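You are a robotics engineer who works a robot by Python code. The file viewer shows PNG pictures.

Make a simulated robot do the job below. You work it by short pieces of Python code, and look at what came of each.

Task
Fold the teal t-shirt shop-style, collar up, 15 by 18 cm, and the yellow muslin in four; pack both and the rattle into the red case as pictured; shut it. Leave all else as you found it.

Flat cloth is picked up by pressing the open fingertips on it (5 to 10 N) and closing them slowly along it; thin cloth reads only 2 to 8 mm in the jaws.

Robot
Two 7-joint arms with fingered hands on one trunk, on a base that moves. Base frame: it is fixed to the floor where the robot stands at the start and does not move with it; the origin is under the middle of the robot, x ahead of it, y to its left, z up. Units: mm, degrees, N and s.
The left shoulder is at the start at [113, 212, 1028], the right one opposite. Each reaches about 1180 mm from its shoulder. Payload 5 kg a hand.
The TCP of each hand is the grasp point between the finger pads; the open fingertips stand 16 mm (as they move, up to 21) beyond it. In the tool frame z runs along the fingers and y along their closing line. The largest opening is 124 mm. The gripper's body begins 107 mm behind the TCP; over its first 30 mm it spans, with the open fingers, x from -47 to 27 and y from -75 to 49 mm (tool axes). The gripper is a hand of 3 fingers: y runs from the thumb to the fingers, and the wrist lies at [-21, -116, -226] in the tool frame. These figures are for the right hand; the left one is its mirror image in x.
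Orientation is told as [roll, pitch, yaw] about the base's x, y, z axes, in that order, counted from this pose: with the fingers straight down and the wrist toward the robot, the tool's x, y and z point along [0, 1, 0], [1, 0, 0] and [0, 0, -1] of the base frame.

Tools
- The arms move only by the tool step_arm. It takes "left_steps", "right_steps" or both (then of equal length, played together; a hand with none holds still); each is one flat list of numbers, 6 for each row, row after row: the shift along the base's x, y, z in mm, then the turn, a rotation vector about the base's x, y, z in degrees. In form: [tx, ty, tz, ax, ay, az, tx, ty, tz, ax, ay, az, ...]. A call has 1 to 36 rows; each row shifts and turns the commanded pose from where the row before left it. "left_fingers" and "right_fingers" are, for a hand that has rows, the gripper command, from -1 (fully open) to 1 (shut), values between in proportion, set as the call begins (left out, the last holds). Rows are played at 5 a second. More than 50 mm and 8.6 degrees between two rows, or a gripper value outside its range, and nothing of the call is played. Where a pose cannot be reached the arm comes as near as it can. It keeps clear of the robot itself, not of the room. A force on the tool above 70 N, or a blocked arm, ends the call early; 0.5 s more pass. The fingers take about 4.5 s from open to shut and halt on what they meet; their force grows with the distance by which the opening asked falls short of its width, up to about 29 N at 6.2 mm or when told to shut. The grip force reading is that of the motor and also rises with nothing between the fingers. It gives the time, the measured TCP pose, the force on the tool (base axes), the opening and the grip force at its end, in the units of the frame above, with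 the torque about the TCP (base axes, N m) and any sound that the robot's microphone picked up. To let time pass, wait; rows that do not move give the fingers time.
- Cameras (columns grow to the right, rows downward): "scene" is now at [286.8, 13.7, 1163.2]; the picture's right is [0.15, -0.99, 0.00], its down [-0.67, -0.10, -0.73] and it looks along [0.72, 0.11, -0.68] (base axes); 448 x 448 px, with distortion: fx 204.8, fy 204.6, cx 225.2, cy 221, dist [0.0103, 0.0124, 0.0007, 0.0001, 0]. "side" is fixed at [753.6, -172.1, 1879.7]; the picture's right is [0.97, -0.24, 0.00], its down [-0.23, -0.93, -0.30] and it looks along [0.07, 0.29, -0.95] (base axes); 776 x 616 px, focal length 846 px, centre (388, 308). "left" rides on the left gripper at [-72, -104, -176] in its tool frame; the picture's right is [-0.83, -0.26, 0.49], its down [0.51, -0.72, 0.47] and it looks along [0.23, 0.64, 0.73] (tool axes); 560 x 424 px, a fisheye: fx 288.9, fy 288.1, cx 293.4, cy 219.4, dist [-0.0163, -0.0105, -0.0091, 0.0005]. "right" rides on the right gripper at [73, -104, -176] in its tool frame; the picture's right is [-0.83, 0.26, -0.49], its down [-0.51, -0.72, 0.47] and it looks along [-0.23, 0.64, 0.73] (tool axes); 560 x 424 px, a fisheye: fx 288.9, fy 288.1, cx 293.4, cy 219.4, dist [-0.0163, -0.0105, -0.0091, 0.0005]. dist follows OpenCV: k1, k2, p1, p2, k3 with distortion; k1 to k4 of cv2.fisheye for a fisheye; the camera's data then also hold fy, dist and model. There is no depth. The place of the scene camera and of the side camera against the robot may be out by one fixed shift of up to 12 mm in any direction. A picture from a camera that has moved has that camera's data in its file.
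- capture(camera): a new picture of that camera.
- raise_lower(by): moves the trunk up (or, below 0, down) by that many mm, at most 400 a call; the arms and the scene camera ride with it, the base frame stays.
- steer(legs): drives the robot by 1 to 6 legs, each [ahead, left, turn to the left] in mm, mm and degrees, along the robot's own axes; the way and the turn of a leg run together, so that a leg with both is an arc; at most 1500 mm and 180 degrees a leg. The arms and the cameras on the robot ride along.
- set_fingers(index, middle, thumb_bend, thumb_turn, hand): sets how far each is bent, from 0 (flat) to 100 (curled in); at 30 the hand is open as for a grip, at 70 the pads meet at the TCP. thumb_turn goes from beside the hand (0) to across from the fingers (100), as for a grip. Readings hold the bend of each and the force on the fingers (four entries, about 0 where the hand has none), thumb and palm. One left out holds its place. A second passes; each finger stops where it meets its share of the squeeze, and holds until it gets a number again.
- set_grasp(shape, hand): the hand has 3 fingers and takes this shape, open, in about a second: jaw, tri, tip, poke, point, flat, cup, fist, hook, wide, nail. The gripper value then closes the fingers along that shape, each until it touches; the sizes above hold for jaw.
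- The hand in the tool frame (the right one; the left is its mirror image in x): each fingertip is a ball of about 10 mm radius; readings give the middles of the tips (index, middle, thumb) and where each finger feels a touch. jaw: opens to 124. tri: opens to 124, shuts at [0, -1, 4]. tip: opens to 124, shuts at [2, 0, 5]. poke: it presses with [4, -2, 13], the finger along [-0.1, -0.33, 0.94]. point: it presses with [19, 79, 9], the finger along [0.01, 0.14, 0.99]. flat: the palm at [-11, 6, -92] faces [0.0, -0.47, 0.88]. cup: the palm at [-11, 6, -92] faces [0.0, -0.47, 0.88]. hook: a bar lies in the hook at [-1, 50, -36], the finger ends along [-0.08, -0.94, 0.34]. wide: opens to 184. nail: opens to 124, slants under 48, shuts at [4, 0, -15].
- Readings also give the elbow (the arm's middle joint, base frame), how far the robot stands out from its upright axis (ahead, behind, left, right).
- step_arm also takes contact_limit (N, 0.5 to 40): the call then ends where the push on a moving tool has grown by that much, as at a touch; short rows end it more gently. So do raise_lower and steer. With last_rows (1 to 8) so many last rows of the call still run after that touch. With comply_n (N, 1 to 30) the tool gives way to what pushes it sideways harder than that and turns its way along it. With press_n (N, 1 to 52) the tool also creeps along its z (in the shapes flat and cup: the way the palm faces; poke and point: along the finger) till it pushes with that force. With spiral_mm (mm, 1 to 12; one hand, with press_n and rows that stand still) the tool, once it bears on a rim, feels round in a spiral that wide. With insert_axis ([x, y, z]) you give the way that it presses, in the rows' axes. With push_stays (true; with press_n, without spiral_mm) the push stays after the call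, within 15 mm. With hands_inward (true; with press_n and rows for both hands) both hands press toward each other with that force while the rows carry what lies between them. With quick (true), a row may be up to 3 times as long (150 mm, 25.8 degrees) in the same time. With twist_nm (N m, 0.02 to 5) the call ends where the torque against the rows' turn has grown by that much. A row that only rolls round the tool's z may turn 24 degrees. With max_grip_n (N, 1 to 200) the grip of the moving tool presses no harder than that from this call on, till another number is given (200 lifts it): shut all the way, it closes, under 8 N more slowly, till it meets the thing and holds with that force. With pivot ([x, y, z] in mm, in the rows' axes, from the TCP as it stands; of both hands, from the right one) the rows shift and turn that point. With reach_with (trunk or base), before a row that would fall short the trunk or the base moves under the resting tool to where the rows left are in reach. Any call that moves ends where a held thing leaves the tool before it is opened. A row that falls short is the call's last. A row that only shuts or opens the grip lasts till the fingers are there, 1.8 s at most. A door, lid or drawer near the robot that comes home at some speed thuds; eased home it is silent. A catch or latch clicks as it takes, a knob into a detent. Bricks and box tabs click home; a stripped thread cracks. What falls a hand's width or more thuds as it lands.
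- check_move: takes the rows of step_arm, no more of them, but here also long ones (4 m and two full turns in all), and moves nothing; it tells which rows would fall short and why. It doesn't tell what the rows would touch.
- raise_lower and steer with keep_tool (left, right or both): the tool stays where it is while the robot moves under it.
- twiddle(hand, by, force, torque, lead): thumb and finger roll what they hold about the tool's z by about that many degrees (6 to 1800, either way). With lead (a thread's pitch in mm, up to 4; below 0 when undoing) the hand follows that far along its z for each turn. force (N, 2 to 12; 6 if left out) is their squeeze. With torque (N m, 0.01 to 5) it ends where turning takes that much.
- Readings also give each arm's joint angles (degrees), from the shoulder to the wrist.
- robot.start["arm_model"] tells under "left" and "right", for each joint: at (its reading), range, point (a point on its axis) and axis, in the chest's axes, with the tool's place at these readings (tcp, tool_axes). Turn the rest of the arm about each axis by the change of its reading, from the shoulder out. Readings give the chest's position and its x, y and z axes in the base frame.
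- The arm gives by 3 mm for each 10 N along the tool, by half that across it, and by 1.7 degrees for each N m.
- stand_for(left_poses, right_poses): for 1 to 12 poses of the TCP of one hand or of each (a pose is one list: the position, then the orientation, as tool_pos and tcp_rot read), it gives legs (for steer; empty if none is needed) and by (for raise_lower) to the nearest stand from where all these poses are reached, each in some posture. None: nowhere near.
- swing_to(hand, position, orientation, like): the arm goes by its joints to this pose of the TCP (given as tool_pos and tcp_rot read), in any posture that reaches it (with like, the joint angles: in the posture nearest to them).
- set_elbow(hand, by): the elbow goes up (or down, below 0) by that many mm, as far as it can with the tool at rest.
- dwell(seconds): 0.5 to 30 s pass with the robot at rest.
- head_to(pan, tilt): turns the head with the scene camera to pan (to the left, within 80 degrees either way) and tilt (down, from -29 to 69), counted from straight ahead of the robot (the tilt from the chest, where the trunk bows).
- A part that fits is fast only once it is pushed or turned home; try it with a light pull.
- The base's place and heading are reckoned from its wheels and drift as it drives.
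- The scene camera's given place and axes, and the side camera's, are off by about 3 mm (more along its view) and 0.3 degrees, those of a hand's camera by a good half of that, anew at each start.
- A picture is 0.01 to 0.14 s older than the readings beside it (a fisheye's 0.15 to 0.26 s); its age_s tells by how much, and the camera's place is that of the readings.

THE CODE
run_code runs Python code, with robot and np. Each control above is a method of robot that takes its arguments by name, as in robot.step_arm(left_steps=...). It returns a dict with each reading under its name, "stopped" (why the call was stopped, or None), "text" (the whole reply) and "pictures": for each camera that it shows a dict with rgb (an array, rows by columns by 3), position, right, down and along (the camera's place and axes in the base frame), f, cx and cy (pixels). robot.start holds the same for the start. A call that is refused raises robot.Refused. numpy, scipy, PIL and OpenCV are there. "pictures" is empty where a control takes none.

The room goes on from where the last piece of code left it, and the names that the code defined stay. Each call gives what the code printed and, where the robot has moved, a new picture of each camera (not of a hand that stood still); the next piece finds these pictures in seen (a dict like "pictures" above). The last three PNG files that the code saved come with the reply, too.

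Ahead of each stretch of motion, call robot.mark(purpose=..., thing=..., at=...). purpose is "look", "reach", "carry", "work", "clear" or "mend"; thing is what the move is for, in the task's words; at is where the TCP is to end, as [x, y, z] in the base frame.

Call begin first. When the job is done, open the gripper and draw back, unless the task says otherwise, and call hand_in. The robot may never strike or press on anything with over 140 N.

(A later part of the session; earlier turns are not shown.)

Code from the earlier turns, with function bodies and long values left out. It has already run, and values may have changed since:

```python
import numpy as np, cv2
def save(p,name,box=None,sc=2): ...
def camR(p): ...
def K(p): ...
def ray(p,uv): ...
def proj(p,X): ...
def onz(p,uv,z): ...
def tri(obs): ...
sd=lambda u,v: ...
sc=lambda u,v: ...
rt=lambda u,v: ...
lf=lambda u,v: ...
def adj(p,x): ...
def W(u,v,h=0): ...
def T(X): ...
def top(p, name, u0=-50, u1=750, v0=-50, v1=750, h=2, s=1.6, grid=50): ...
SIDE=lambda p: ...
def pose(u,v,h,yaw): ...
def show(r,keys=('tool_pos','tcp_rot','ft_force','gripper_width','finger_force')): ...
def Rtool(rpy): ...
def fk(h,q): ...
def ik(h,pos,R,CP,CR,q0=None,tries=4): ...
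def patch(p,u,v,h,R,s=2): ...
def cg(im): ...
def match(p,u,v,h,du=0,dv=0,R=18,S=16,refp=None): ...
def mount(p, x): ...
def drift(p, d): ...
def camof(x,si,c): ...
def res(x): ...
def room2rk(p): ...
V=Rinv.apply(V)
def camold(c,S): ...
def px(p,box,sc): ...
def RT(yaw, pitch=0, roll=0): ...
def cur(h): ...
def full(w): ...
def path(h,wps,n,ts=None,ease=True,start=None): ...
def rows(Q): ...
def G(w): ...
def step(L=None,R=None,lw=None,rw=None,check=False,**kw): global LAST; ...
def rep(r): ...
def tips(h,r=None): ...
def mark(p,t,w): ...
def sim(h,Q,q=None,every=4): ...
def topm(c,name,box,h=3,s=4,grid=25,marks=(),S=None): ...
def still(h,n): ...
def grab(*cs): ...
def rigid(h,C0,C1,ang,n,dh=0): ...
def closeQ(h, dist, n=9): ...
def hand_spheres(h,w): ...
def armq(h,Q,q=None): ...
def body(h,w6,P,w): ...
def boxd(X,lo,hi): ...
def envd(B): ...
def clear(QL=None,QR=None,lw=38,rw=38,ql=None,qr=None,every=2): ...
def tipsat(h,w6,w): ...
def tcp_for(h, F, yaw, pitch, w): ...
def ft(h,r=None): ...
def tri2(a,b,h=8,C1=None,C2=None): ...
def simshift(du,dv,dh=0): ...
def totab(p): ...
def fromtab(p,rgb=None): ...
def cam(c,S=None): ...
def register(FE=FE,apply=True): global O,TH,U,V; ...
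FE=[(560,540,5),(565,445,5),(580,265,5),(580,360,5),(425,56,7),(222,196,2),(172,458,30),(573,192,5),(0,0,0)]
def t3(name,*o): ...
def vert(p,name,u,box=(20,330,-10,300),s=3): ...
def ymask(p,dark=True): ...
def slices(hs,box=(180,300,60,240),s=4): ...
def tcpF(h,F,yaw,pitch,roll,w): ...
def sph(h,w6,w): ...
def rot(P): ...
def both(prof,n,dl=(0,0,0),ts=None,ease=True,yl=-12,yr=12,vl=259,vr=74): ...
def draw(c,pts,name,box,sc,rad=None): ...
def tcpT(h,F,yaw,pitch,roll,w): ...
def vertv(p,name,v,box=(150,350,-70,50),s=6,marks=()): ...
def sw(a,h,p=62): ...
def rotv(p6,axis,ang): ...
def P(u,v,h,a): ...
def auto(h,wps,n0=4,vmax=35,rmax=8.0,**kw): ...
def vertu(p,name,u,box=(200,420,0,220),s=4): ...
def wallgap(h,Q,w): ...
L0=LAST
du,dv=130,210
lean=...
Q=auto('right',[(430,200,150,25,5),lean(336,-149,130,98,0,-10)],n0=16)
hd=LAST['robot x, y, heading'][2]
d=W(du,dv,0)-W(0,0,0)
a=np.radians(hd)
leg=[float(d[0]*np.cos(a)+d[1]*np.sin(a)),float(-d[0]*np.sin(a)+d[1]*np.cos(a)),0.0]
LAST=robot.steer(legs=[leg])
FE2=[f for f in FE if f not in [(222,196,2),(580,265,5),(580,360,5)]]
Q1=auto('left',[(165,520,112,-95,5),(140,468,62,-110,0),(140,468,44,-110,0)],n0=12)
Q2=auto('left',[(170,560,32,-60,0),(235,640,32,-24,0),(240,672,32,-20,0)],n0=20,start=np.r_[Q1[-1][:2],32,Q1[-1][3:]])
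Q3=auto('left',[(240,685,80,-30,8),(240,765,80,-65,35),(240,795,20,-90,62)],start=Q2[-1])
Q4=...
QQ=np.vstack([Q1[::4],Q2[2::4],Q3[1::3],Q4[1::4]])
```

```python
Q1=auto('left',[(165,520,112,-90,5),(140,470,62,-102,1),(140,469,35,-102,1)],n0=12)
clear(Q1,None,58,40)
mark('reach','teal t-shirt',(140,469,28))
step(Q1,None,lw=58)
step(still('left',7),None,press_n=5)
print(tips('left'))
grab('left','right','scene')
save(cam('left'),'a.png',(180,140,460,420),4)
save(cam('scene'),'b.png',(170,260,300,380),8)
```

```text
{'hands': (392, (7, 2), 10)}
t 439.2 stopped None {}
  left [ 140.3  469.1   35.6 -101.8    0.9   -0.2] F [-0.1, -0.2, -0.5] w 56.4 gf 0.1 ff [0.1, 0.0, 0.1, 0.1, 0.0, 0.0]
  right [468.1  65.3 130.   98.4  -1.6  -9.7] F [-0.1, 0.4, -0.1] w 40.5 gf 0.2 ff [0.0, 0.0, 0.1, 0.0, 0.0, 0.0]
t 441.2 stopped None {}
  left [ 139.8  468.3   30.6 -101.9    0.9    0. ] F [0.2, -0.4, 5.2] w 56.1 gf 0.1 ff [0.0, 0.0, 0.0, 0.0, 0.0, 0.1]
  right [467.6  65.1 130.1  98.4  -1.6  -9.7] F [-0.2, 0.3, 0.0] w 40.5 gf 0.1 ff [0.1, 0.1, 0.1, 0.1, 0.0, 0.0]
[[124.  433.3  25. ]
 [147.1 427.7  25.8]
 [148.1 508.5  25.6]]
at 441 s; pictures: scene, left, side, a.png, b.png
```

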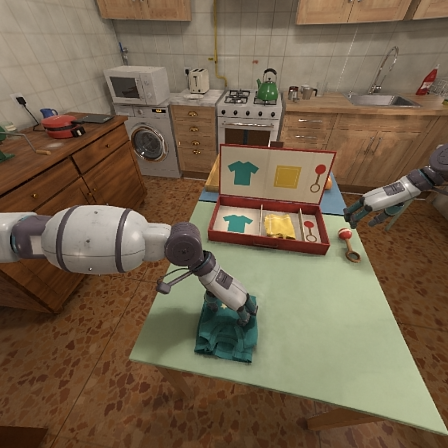

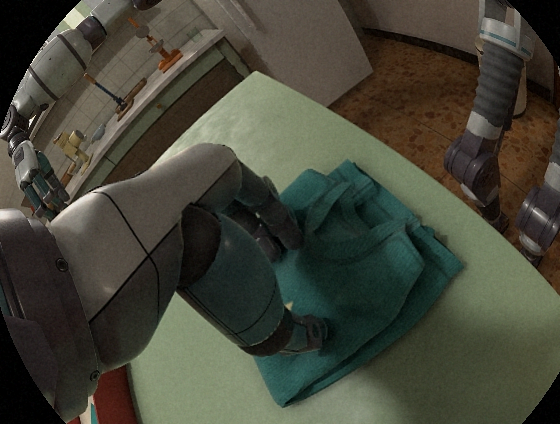

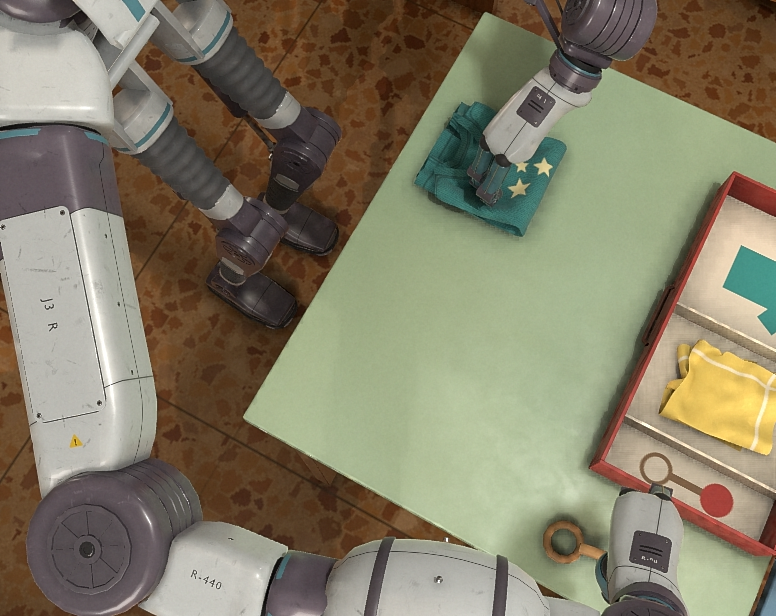

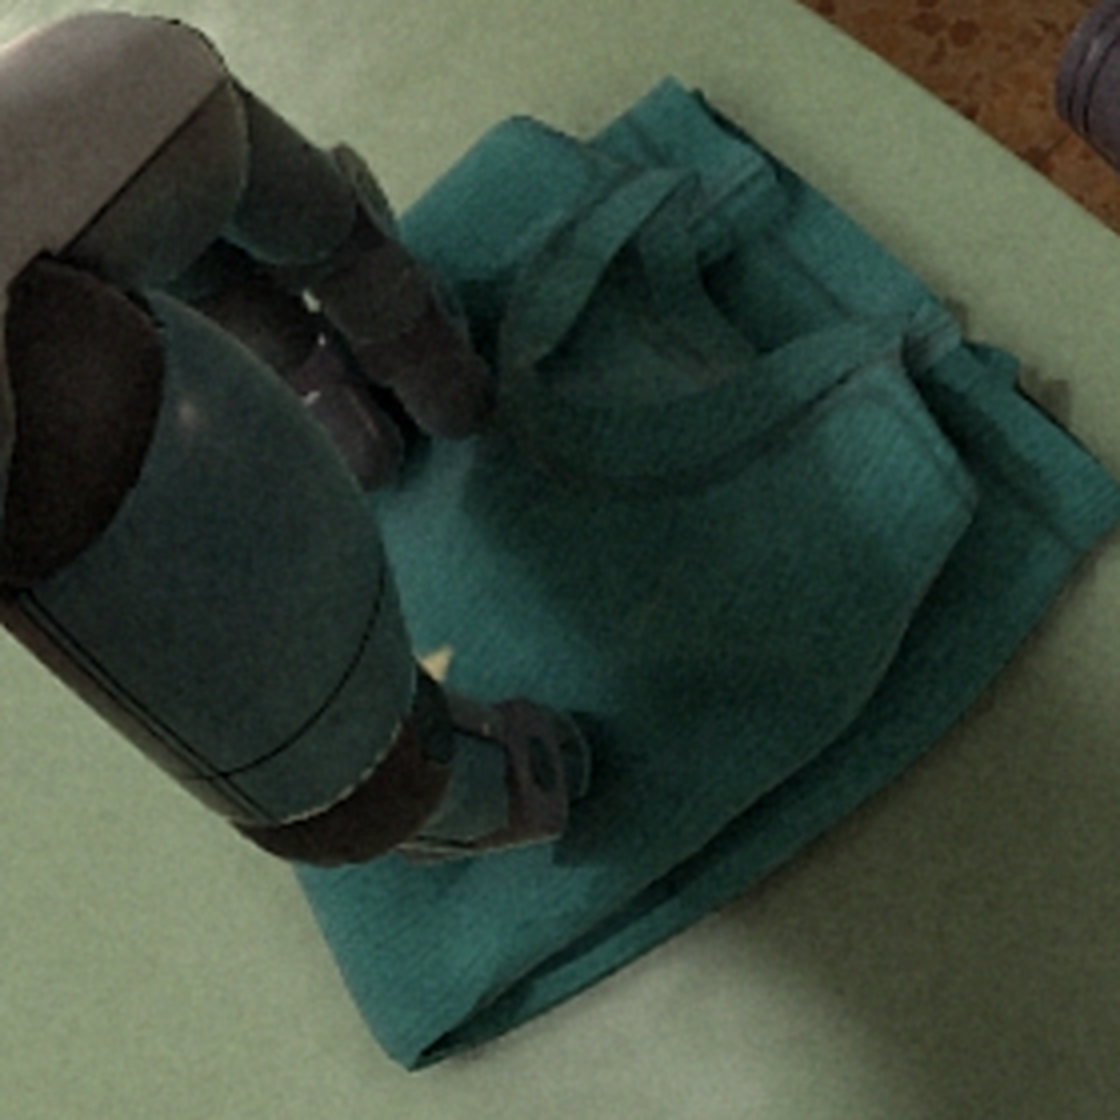

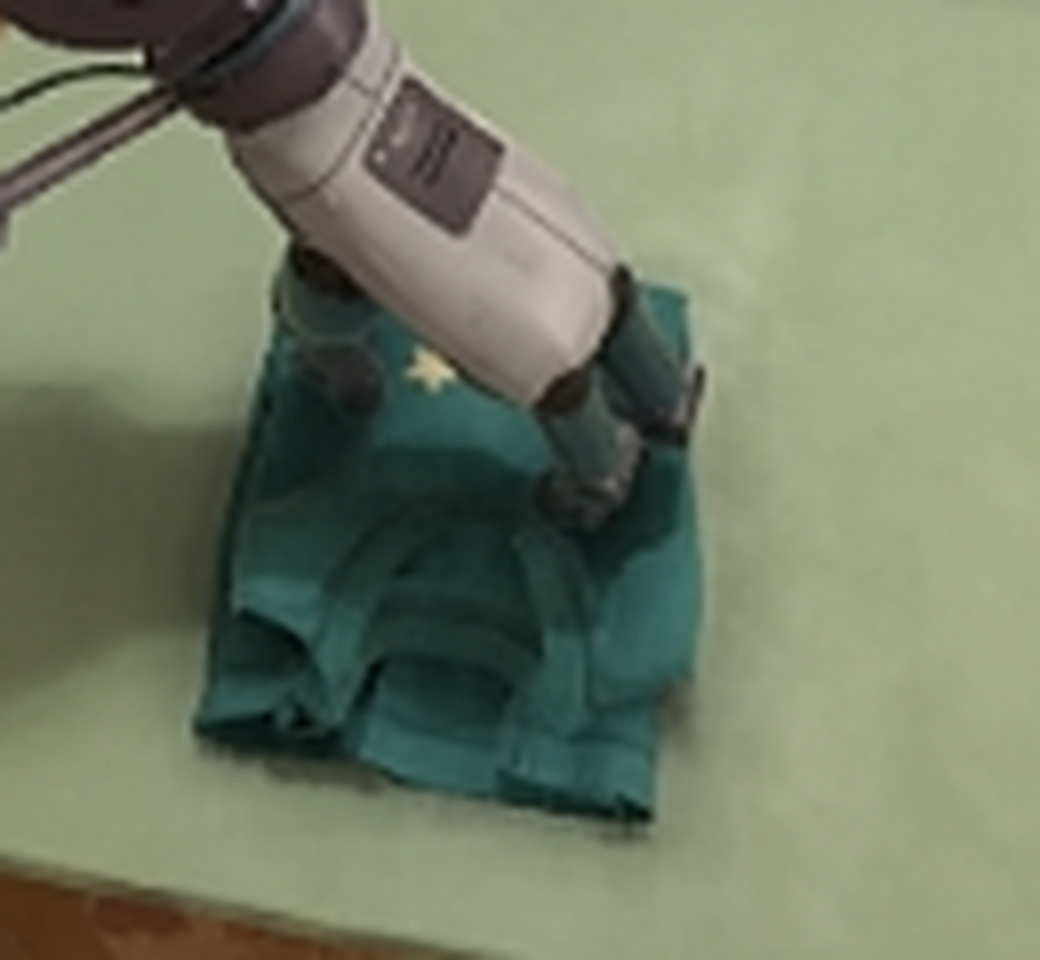

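```python
print(ft('left'), LAST['left_moment'])
H=cur('left')[2]
Q2=auto('left',[(185,530,H,-62,2),(230,595,H,-22,2),(240,630,H,-12,2)],n0=20)
print(len(Q2)); r_=robot.check_move(left_steps=rows(Q2))['text']; print(r_[:200])
if 'every row' in r_:
    mark('carry','teal t-shirt',(240,678,H))
    step(Q2,None,press_n=5)
    grab('left','right','scene','side')
    save(cam('left'),'a.png',(180,120,480,424),4)
    topm('side','b.png',(120,360,490,770),h=15,s=4,grid=20)
```

```text
(array([ 0.4, -0.1,  5.2]), array([ 0.,  0., -0.])) [0.03, -0.02, -0.04]
21
every row is in reach
left fingertips at the last pose, as now bent (base frame): [[1231.0, 317.0, 815.0], [1251.0, 331.0, 816.0], [1194.0, 387.0, 815.0]]
t 445.7 stopped None {}
  left [239.9 629.2  29.4 -11.9   1.6  -0.1] F [-1.1, -0.2, 3.8] w 58.3 gf 0.1 ff [0.1, 0.0, 0.0, 0.0, 0.0, 0.0]
  right [467.6  64.9 130.1  98.4  -1.6  -9.7] F [0.1, 0.1, 0.0] w 40.5 gf 0.0 ff [0.1, 0.0, 0.0, 0.1, 0.0, 0.0]
at 446 s; pictures: scene, left, side, a.png, b.png
```

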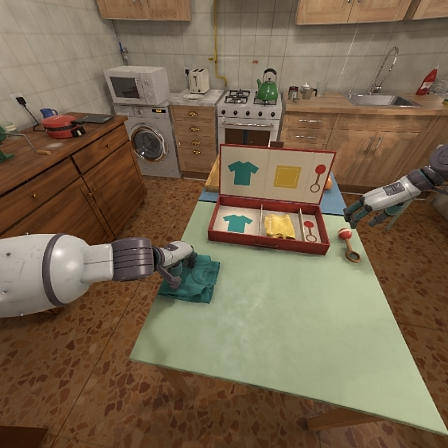

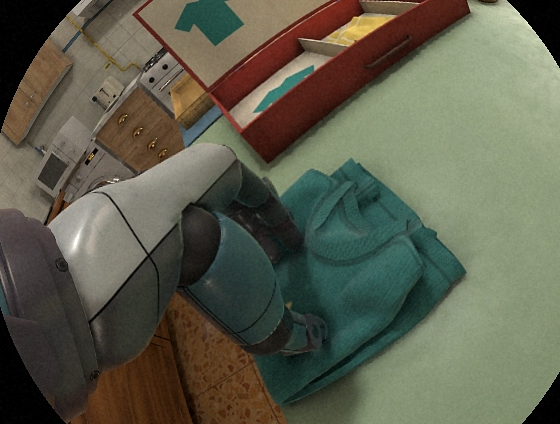

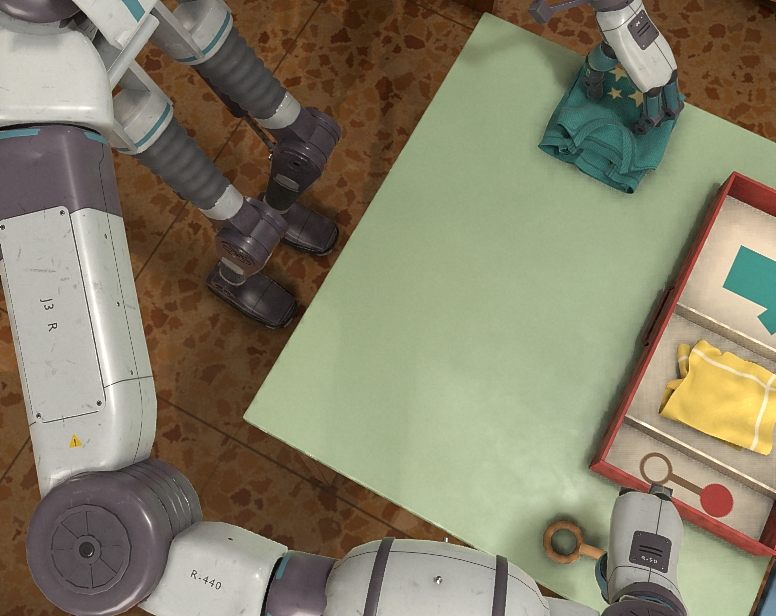

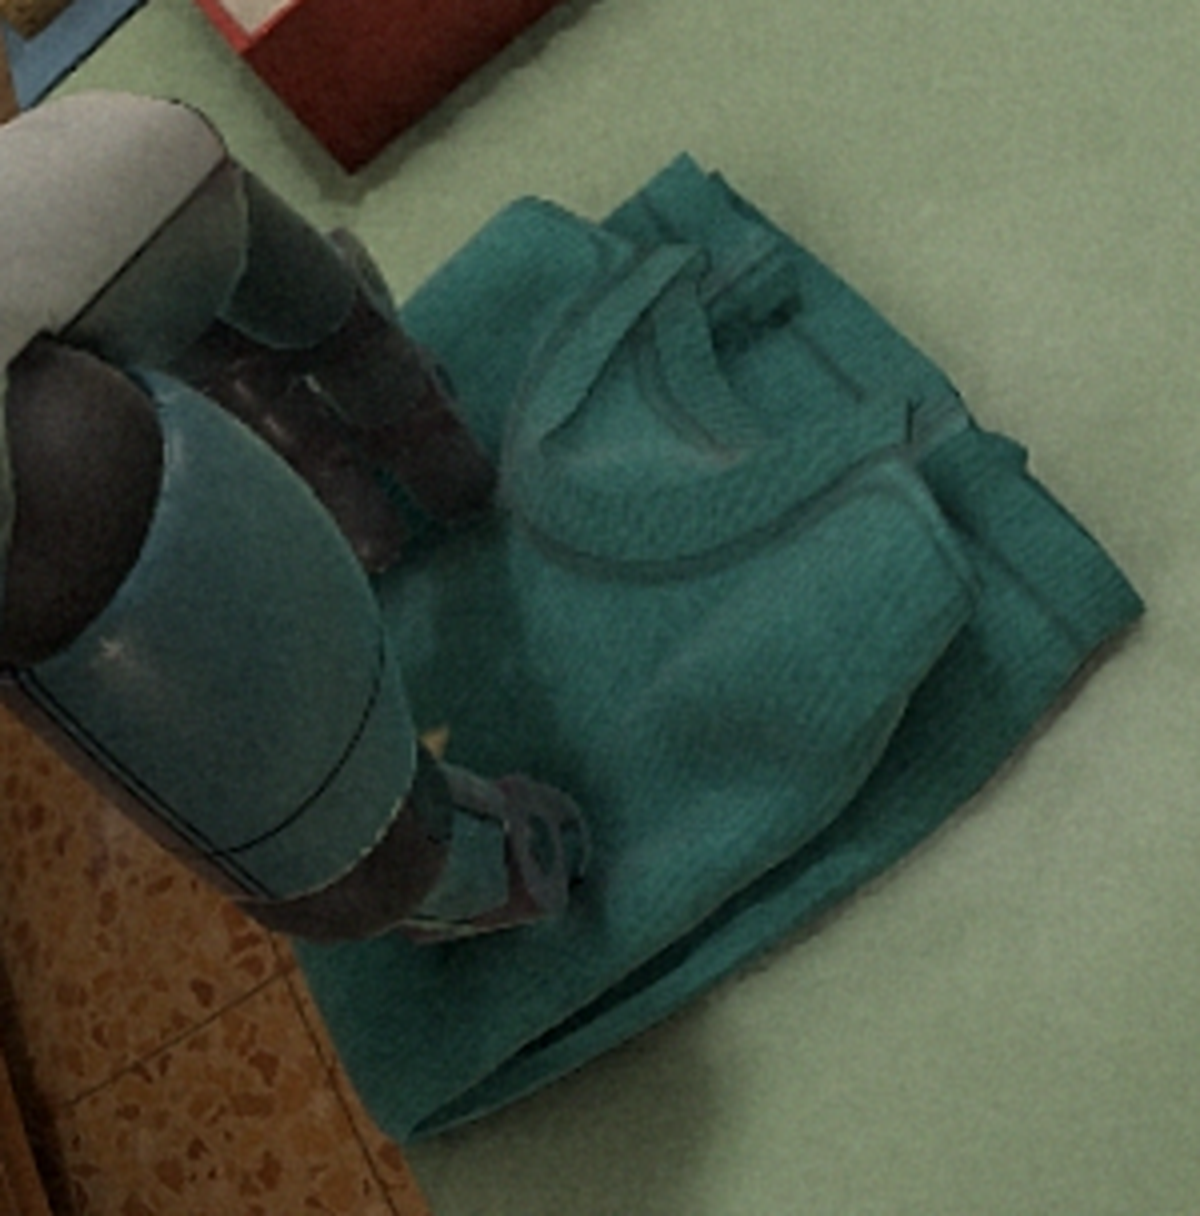

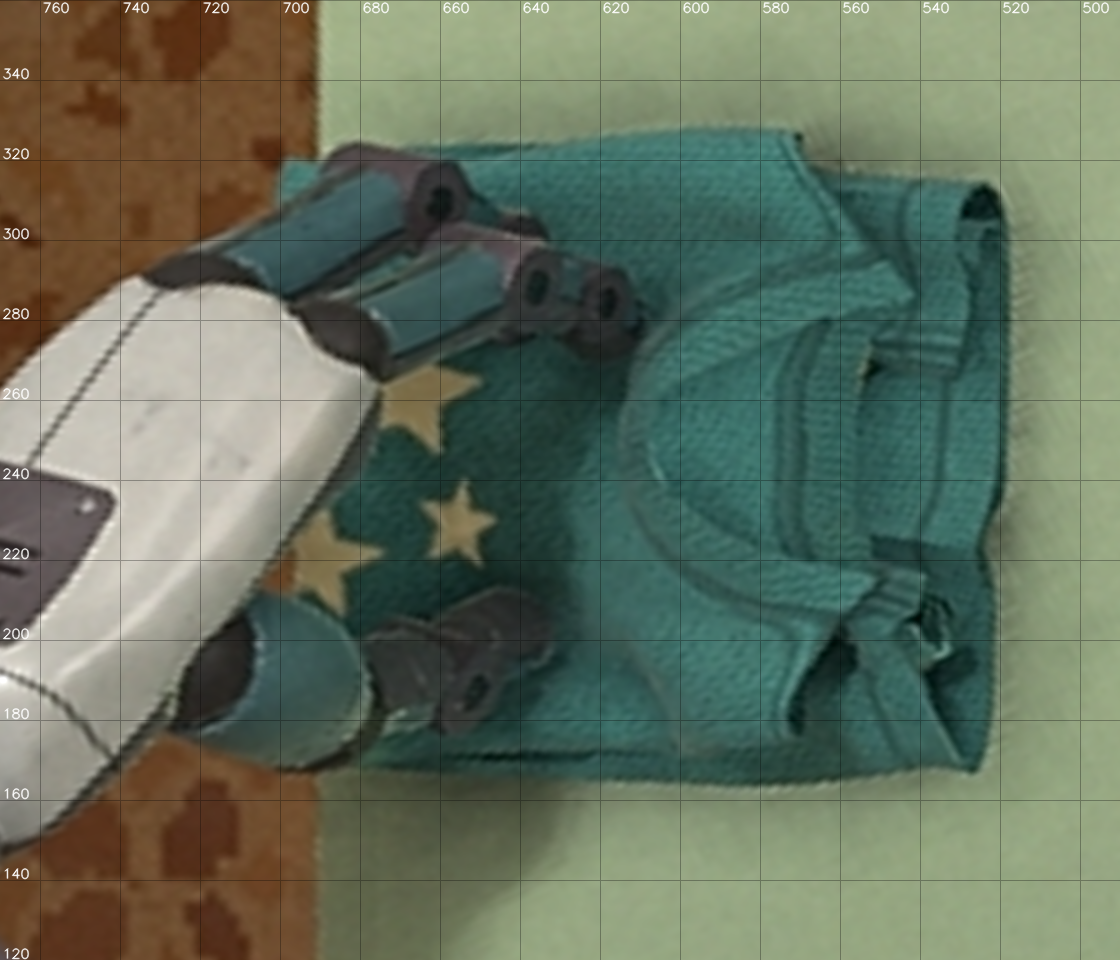

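```python
H=cur('left')[2]
mark('carry','teal t-shirt',(240,681,H))
step(path('left',[(240,681.5,H,-12,2)],7),None,press_n=5)
mark('reach','teal t-shirt',(245,800,18))
Q3=auto('left',[(240,683,62,-15,3),(241,705,92,-36,14),(244,772,82,-68,38),(245,802,20,-90,63)])
print(len(Q3)); print(np.array([tipsat('left',q,60)[[0,2]].ravel() for q in Q3]).round()[::2])
r_=robot.check_move(left_steps=rows(Q3))['text']; print(r_[:200])
if 'every row' in r_:
    step(Q3,None,lw=66)
    grab('left','scene','side')
    vertv(cam('left'),'a.png',735,box=(140,350,-60,70),s=5)
    topm('side','b.png',(130,360,540,800),h=15,s=4,grid=20)
    save(cam('scene'),'c.png',(120,230,230,320),9)
```

```text
t 447.8 stopped None {}
  left [239.8 681.   30.  -12.1   2.3   0.1] F [-1.3, -0.7, 5.9] w 58.1 gf 0.0 ff [0.0, 0.1, 0.1, 0.0, 0.0, 0.0]
  right [467.5  64.7 130.3  98.4  -1.5  -9.7] F [0.0, 0.2, 0.0] w 40.5 gf 0.1 ff [0.0, 0.0, 0.1, 0.1, 0.1, 0.1]
19
[[277. 664.  28. 201. 689.  25.]
 [277. 664.  59. 202. 693.  56.]
 [274. 666.  81. 204. 705.  73.]
 [268. 674.  98. 210. 727.  80.]
 [261. 693. 102. 218. 754.  73.]
 [254. 720. 104. 227. 784.  63.]
 [247. 742. 103. 235. 803.  51.]
 [241. 759.  89. 240. 812.  29.]
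 [238. 772.  70. 243. 817.   3.]
 [236. 780.  54. 245. 817. -17.]]
every row is in reach
left fingertips at the last pose, as now bent (base frame): [[1319.0, 465.0, 842.0], [1337.0, 448.0, 842.0], [1350.0, 486.0, 772.0]]
t 452.9 stopped None {}
  left [245.  804.7  17.3 -90.2  63.4   0.3] F [0.2, -0.2, -1.1] w 66.6 gf 0.1 ff [0.0, 0.0, 0.0, 0.1, 0.1, 0.1]
  right [468.2  65.2 129.9  98.4  -1.6  -9.7] F [0.0, 0.1, -0.2] w 40.5 gf 0.1 ff [0.0, 0.0, 0.1, 0.0, 0.0, 0.1]
at 453 s; pictures: scene, left, side, a.png, b.png, c.png
```

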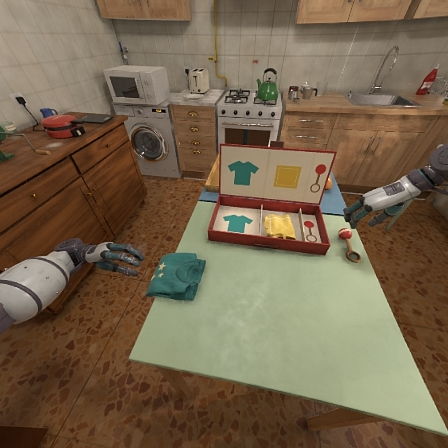

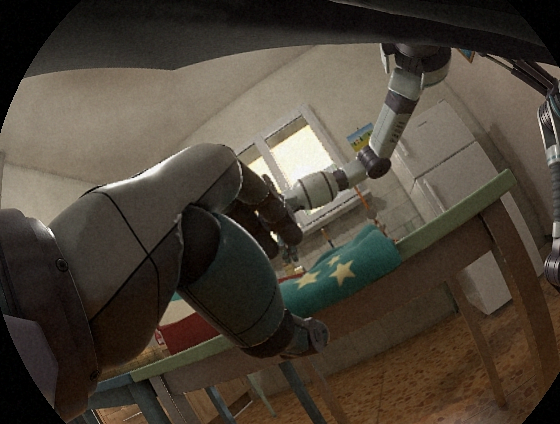

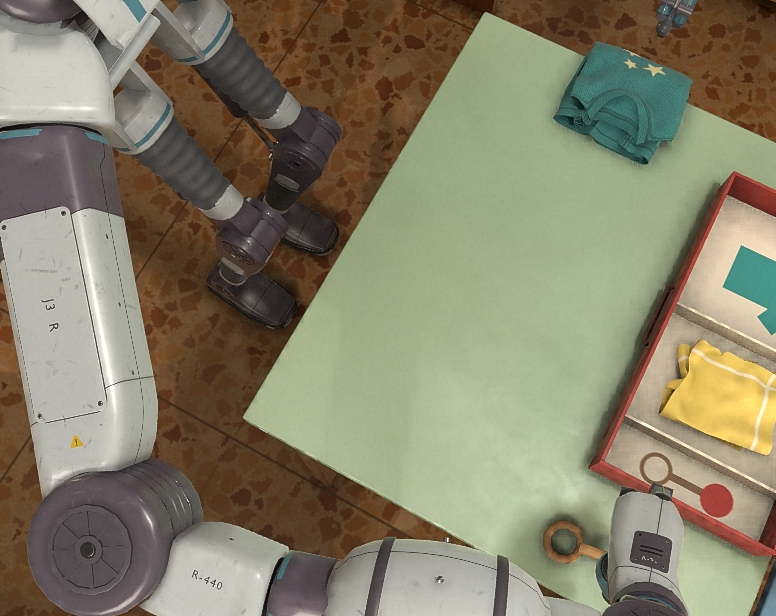

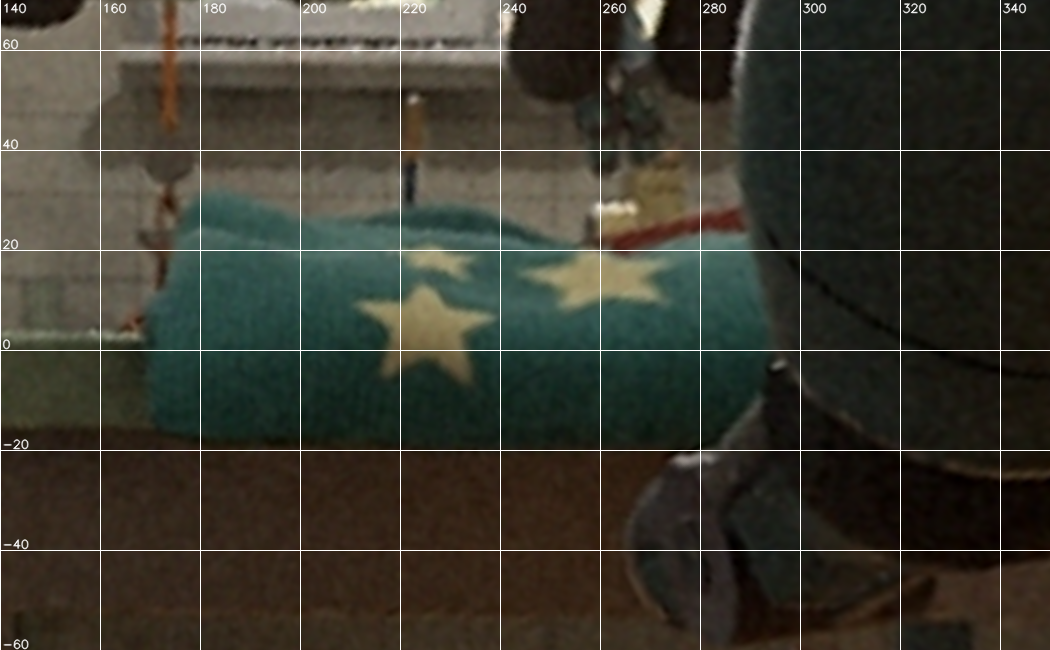

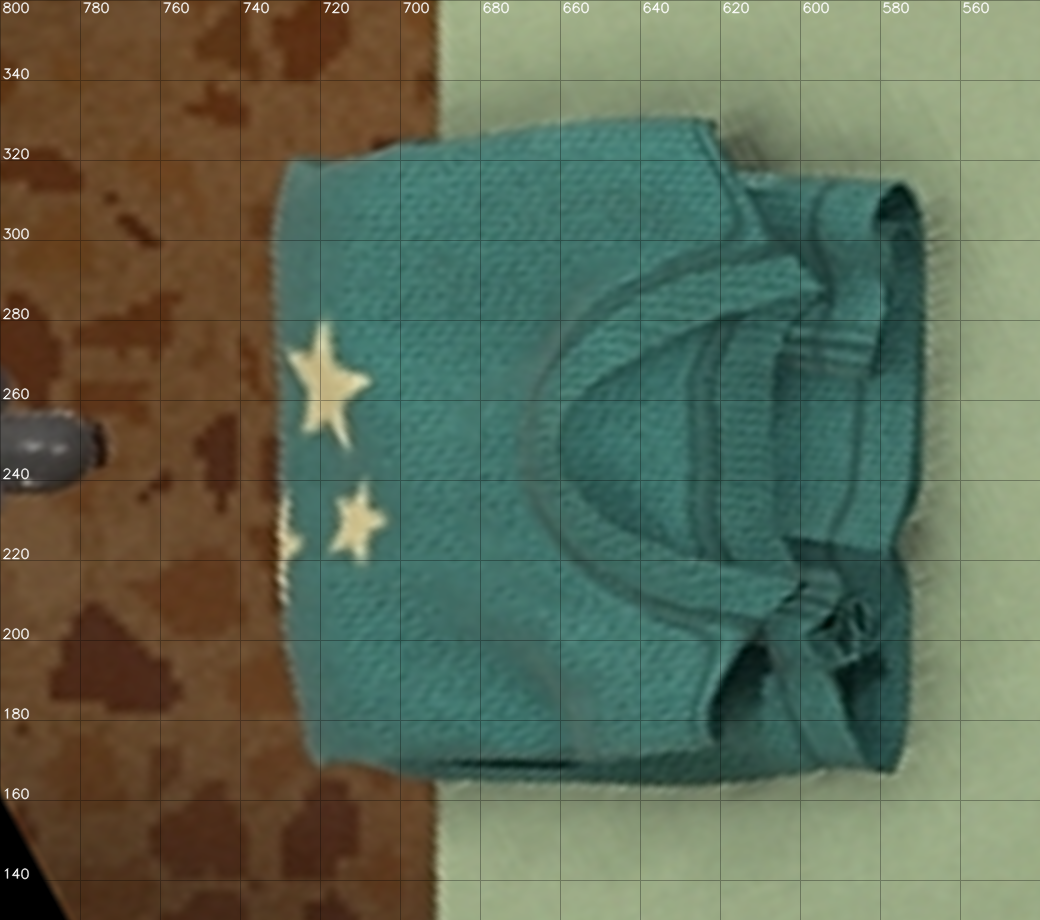

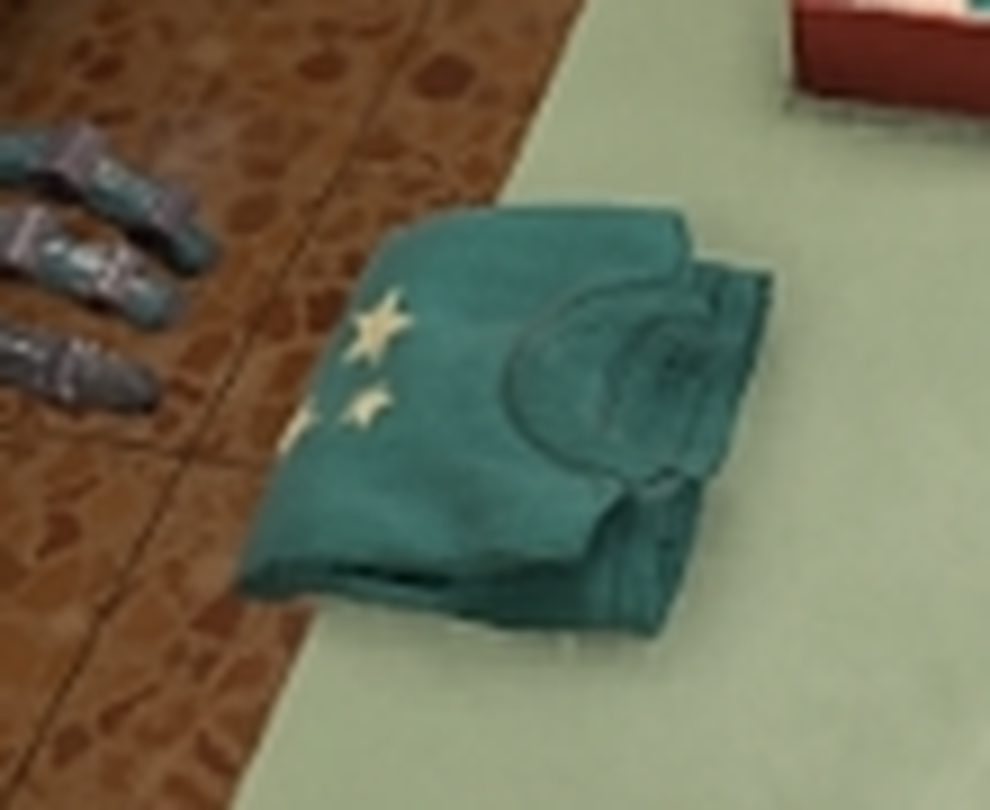

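```python
print(tips('left'))
t=tips('left')[2]
topm('side','a.png',(200,290,760,860),h=t[2]-4,s=8,grid=10)
topm('scene','b.png',(200,290,760,860),h=t[2]-4,s=8,grid=10)
topm('scene','c.png',(60,160,660,740),h=0,s=8,grid=10)
```

```text
[[236.  781.1  53.2]
 [260.9 781.5  53.9]
 [244.9 820.8 -24.1]]
at 453 s; pictures: a.png, b.png, c.png
```

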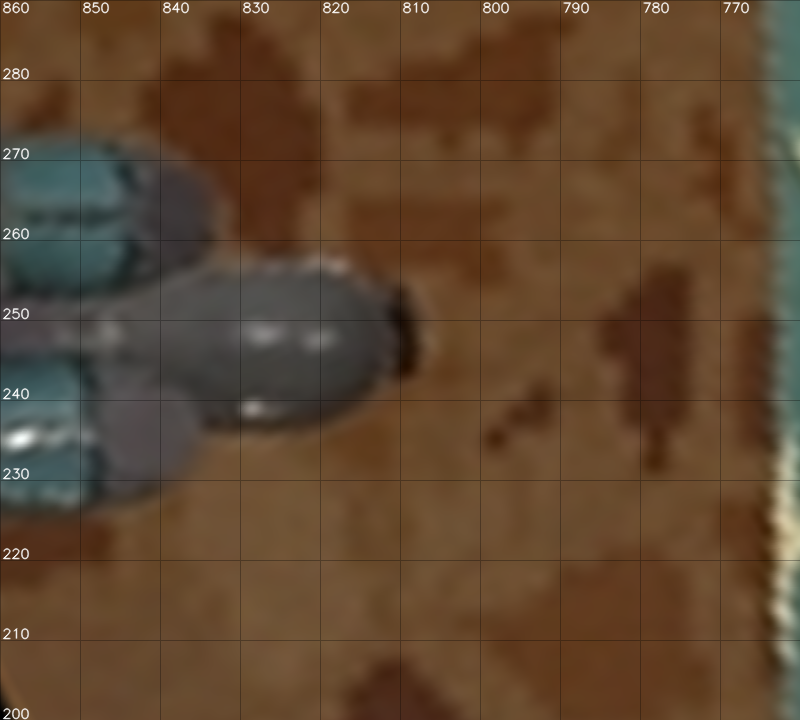

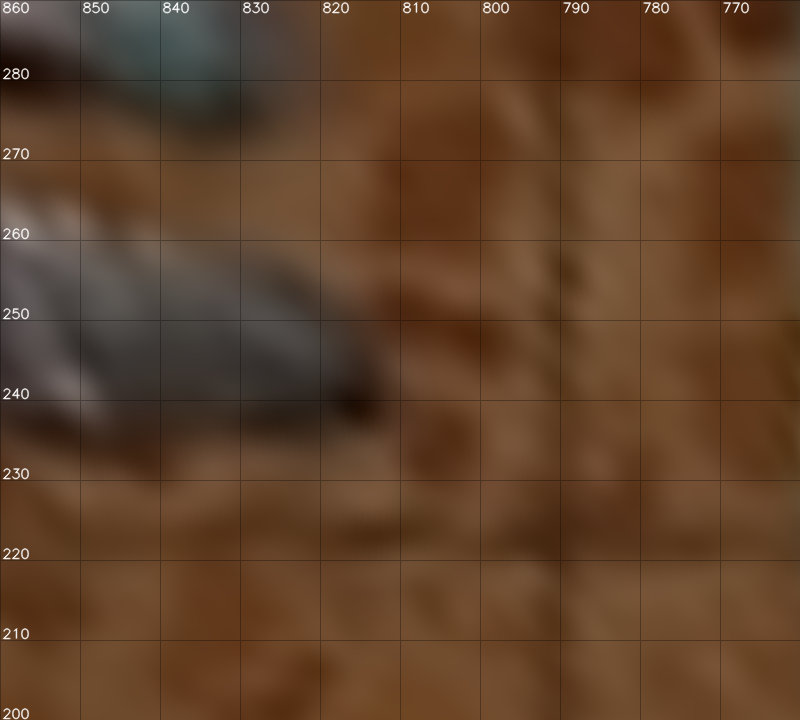

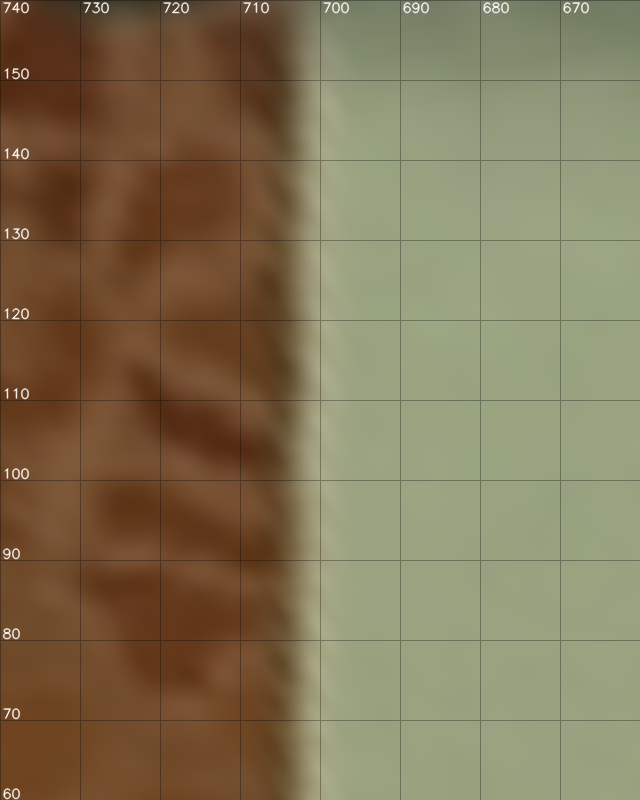

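```python
wp=[tcpT('left',(u,v,h),y,p,0,66) for u,v,h,y,p in [(244,770,-36,-90,66),(244,720,-37,-90,69),(244,716,-29,-90,69)]]
Q=path('left',wp,10,ts=[0.4,0.82,1.0])
Qc=path('left',[(244,718,12,-90,68)],11,ease=False,start=Q[-1]); Qc=np.vstack([Qc,Qc[-1:],Qc[-1:]])
print(np.round(wp,1)); print([tipsat('left',q,66*(1-i/12))[[0,2],1:].round().tolist() for i,q in enumerate(Qc[:12:2]*1) for i in [2*i]])
r_=robot.check_move(left_steps=rows(np.vstack([Q,Qc[1:]])))['text']; print(r_[:200])
if 'every row' in r_:
    mark('reach','teal t-shirt',(244,718,12))
    step(Q,None)
    step(Qc,None,lw=0,max_grip_n=15)
    grab('left','side','scene')
    print(tips('left'))
    save(cam('left'),'a.png',(220,160,460,380),5)
    topm('side','b.png',(130,360,540,800),h=15,s=4,grid=20)
    save(cam('scene'),'c.png',(120,230,230,320),9)
```

```text
[[244.  755.3   4.5 -90.   66.    0. ]
 [244.  707.4   4.2 -90.   69.    0. ]
 [244.  703.4  12.2 -90.   69.    0. ]]
[[[684.0, 51.0], [716.0, -29.0]], [[689.0, 46.0], [717.0, -24.0]], [[693.0, 40.0], [718.0, -19.0]], [[698.0, 35.0], [718.0, -14.0]], [[703.0, 30.0], [719.0, -9.0]], [[707.0, 25.0], [720.0, -3.0]]]
every row is in reach
left fingertips at the last pose, as now bent (base frame): [[1259.0, 405.0, 842.0], [1277.0, 387.0, 842.0], [1288.0, 423.0, 762.0]]
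t 455.1 stopped None {}
  left [244.5 702.6  12.5 -90.4  68.5   0.1] F [0.2, 0.3, -0.4] w 66.6 gf 0.1 ff [0.1, 0.0, 0.0, 0.0, 0.1, 0.0]
  right [467.9  65.1 130.1  98.4  -1.6  -9.7] F [-0.2, -0.1, 0.1] w 40.5 gf 0.0 ff [0.1, 0.1, 0.1, 0.0, 0.0, 0.1]
t 458.2 stopped None {}
  left [244.  717.4  13.6 -90.   67.8  -0.2] F [-0.4, -0.8, 4.4] w 0.0 gf 15.0 ff [0.0, 0.0, 0.0, 0.0, 0.0, 0.1]
  right [467.6  64.9 130.1  98.4  -1.6  -9.7] F [-0.1, 0.0, 0.0] w 40.5 gf 0.1 ff [0.0, 0.0, 0.0, 0.0, 0.0, 0.0]
[[235.2 707.7  20.7]
 [259.  708.3  20.8]
 [243.9 717.8  -1.3]]
at 458 s; pictures: scene, left, side, a.png, b.png, c.png
```

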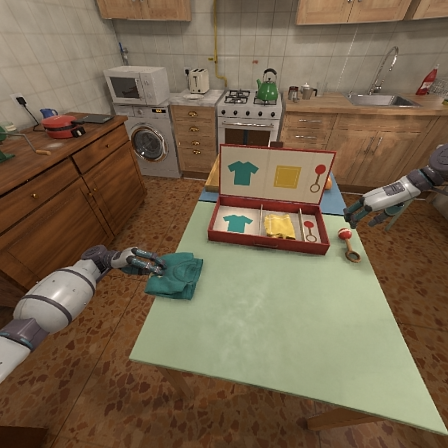

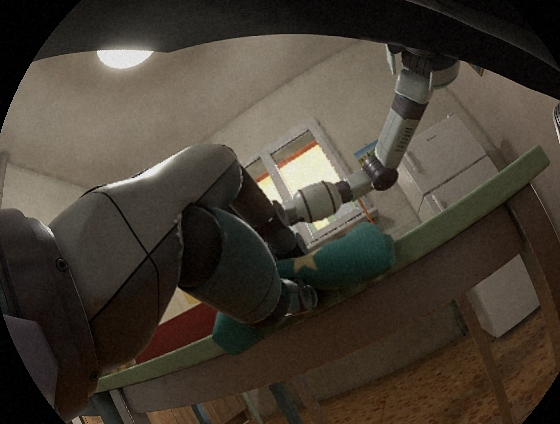

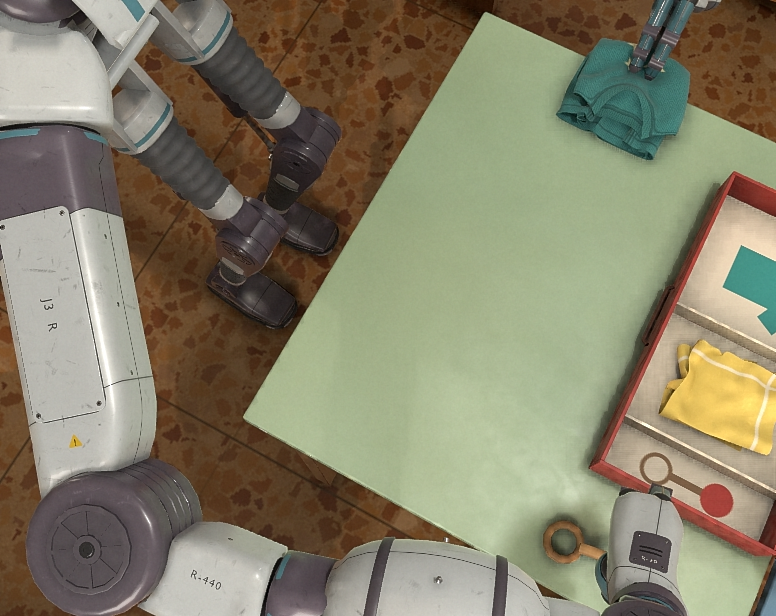

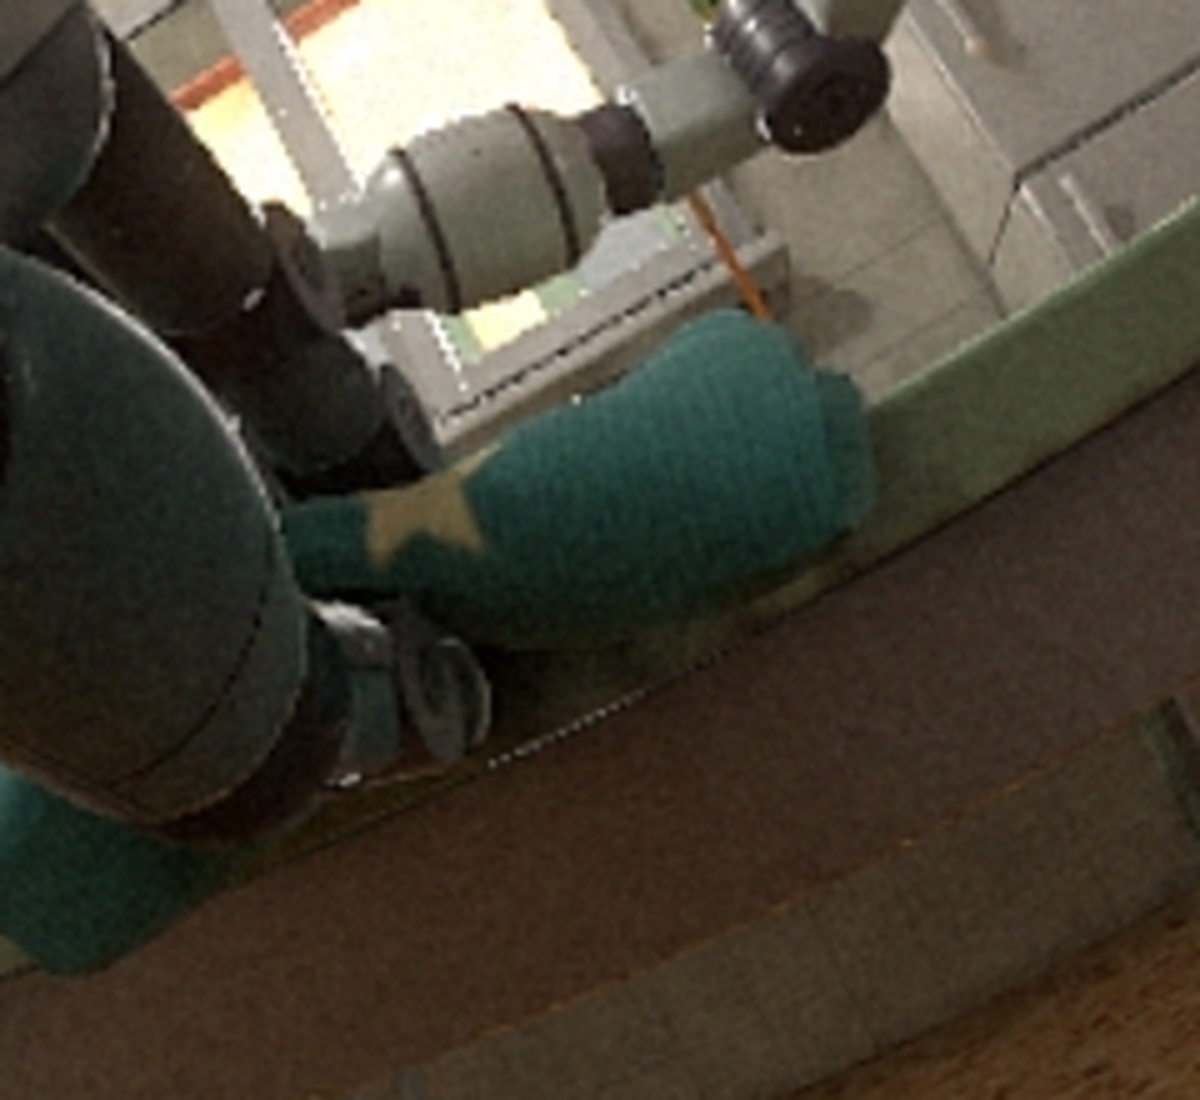

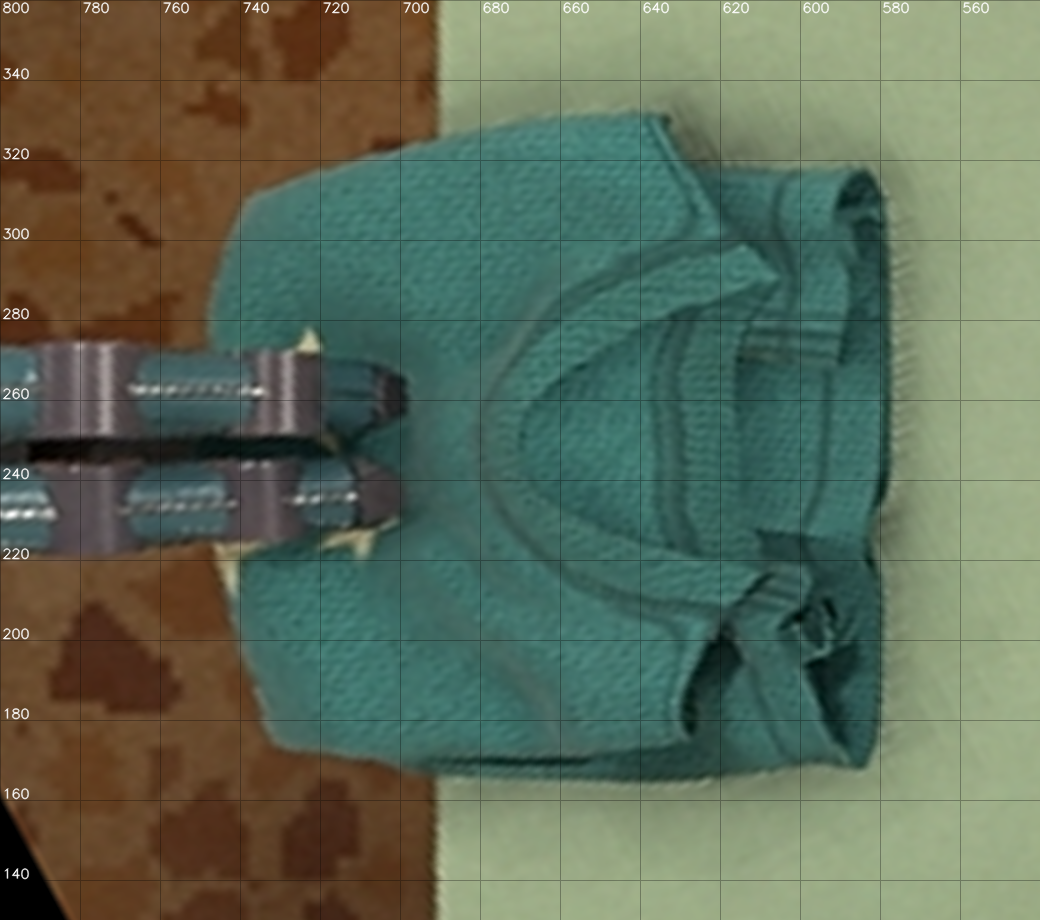

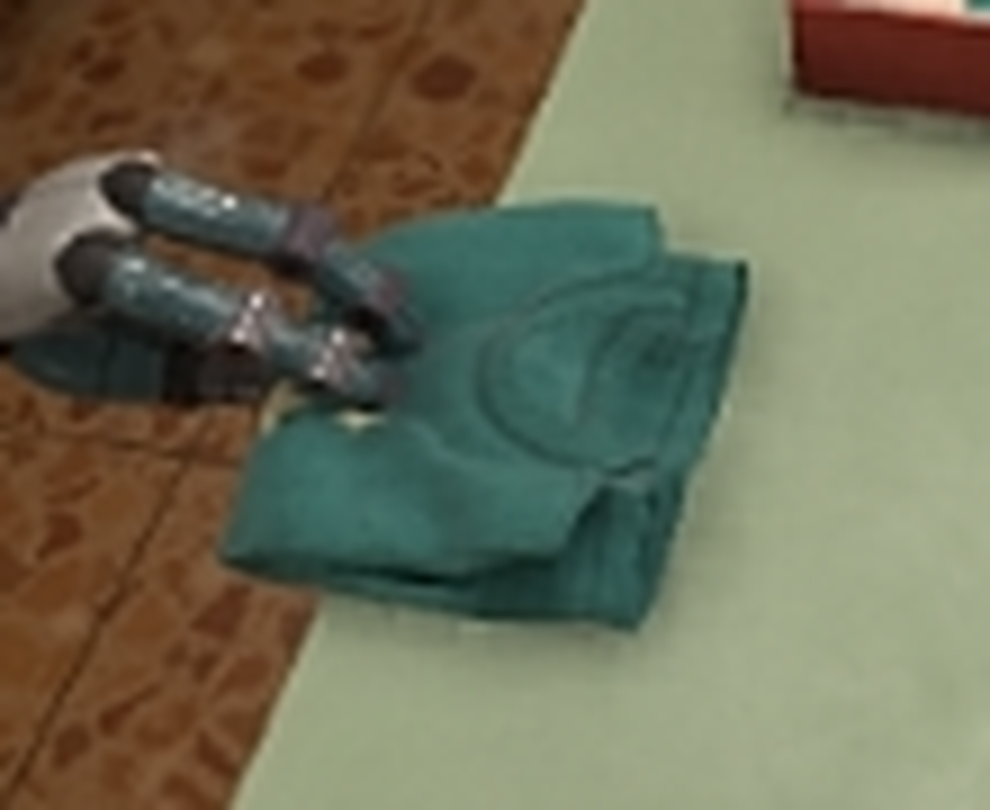

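```python
Q=auto('left',[(244,714,60,-90,64),(248,692,125,-88,56),(265,660,178,-78,48)],n0=14)
r_=robot.check_move(left_steps=rows(Q))['text']; print(r_[:200])
mark('carry','teal t-shirt',(490,492,50))
step(Q,None)
grab('left','side','scene','right')
save(cam('left'),'a.png',(200,200,480,424),4)
save(cam('side'),'b.png',(560,0,776,170),5)
save(cam('scene'),'c.png',(120,190,240,310),8)
```

```text
every row is in reach
left fingertips at the last pose, as now bent (base frame): [[1241.0, 352.0, 973.0], [1262.0, 341.0, 973.0], [1258.0, 362.0, 956.0]]
t 461.6 stopped None {}
  left [265.1 659.7 176.9 -78.   47.8  -0.1] F [0.4, 0.3, -0.9] w 0.0 gf 15.3 ff [0.0, 0.1, 0.0, 0.0, 0.0, 0.0]
  right [467.9  65.1 130.   98.4  -1.6  -9.7] F [-0.2, 0.1, -0.1] w 40.5 gf 0.0 ff [0.1, 0.1, 0.1, 0.0, 0.1, 0.1]
at 462 s; pictures: scene, left, side, a.png, b.png, c.png
```

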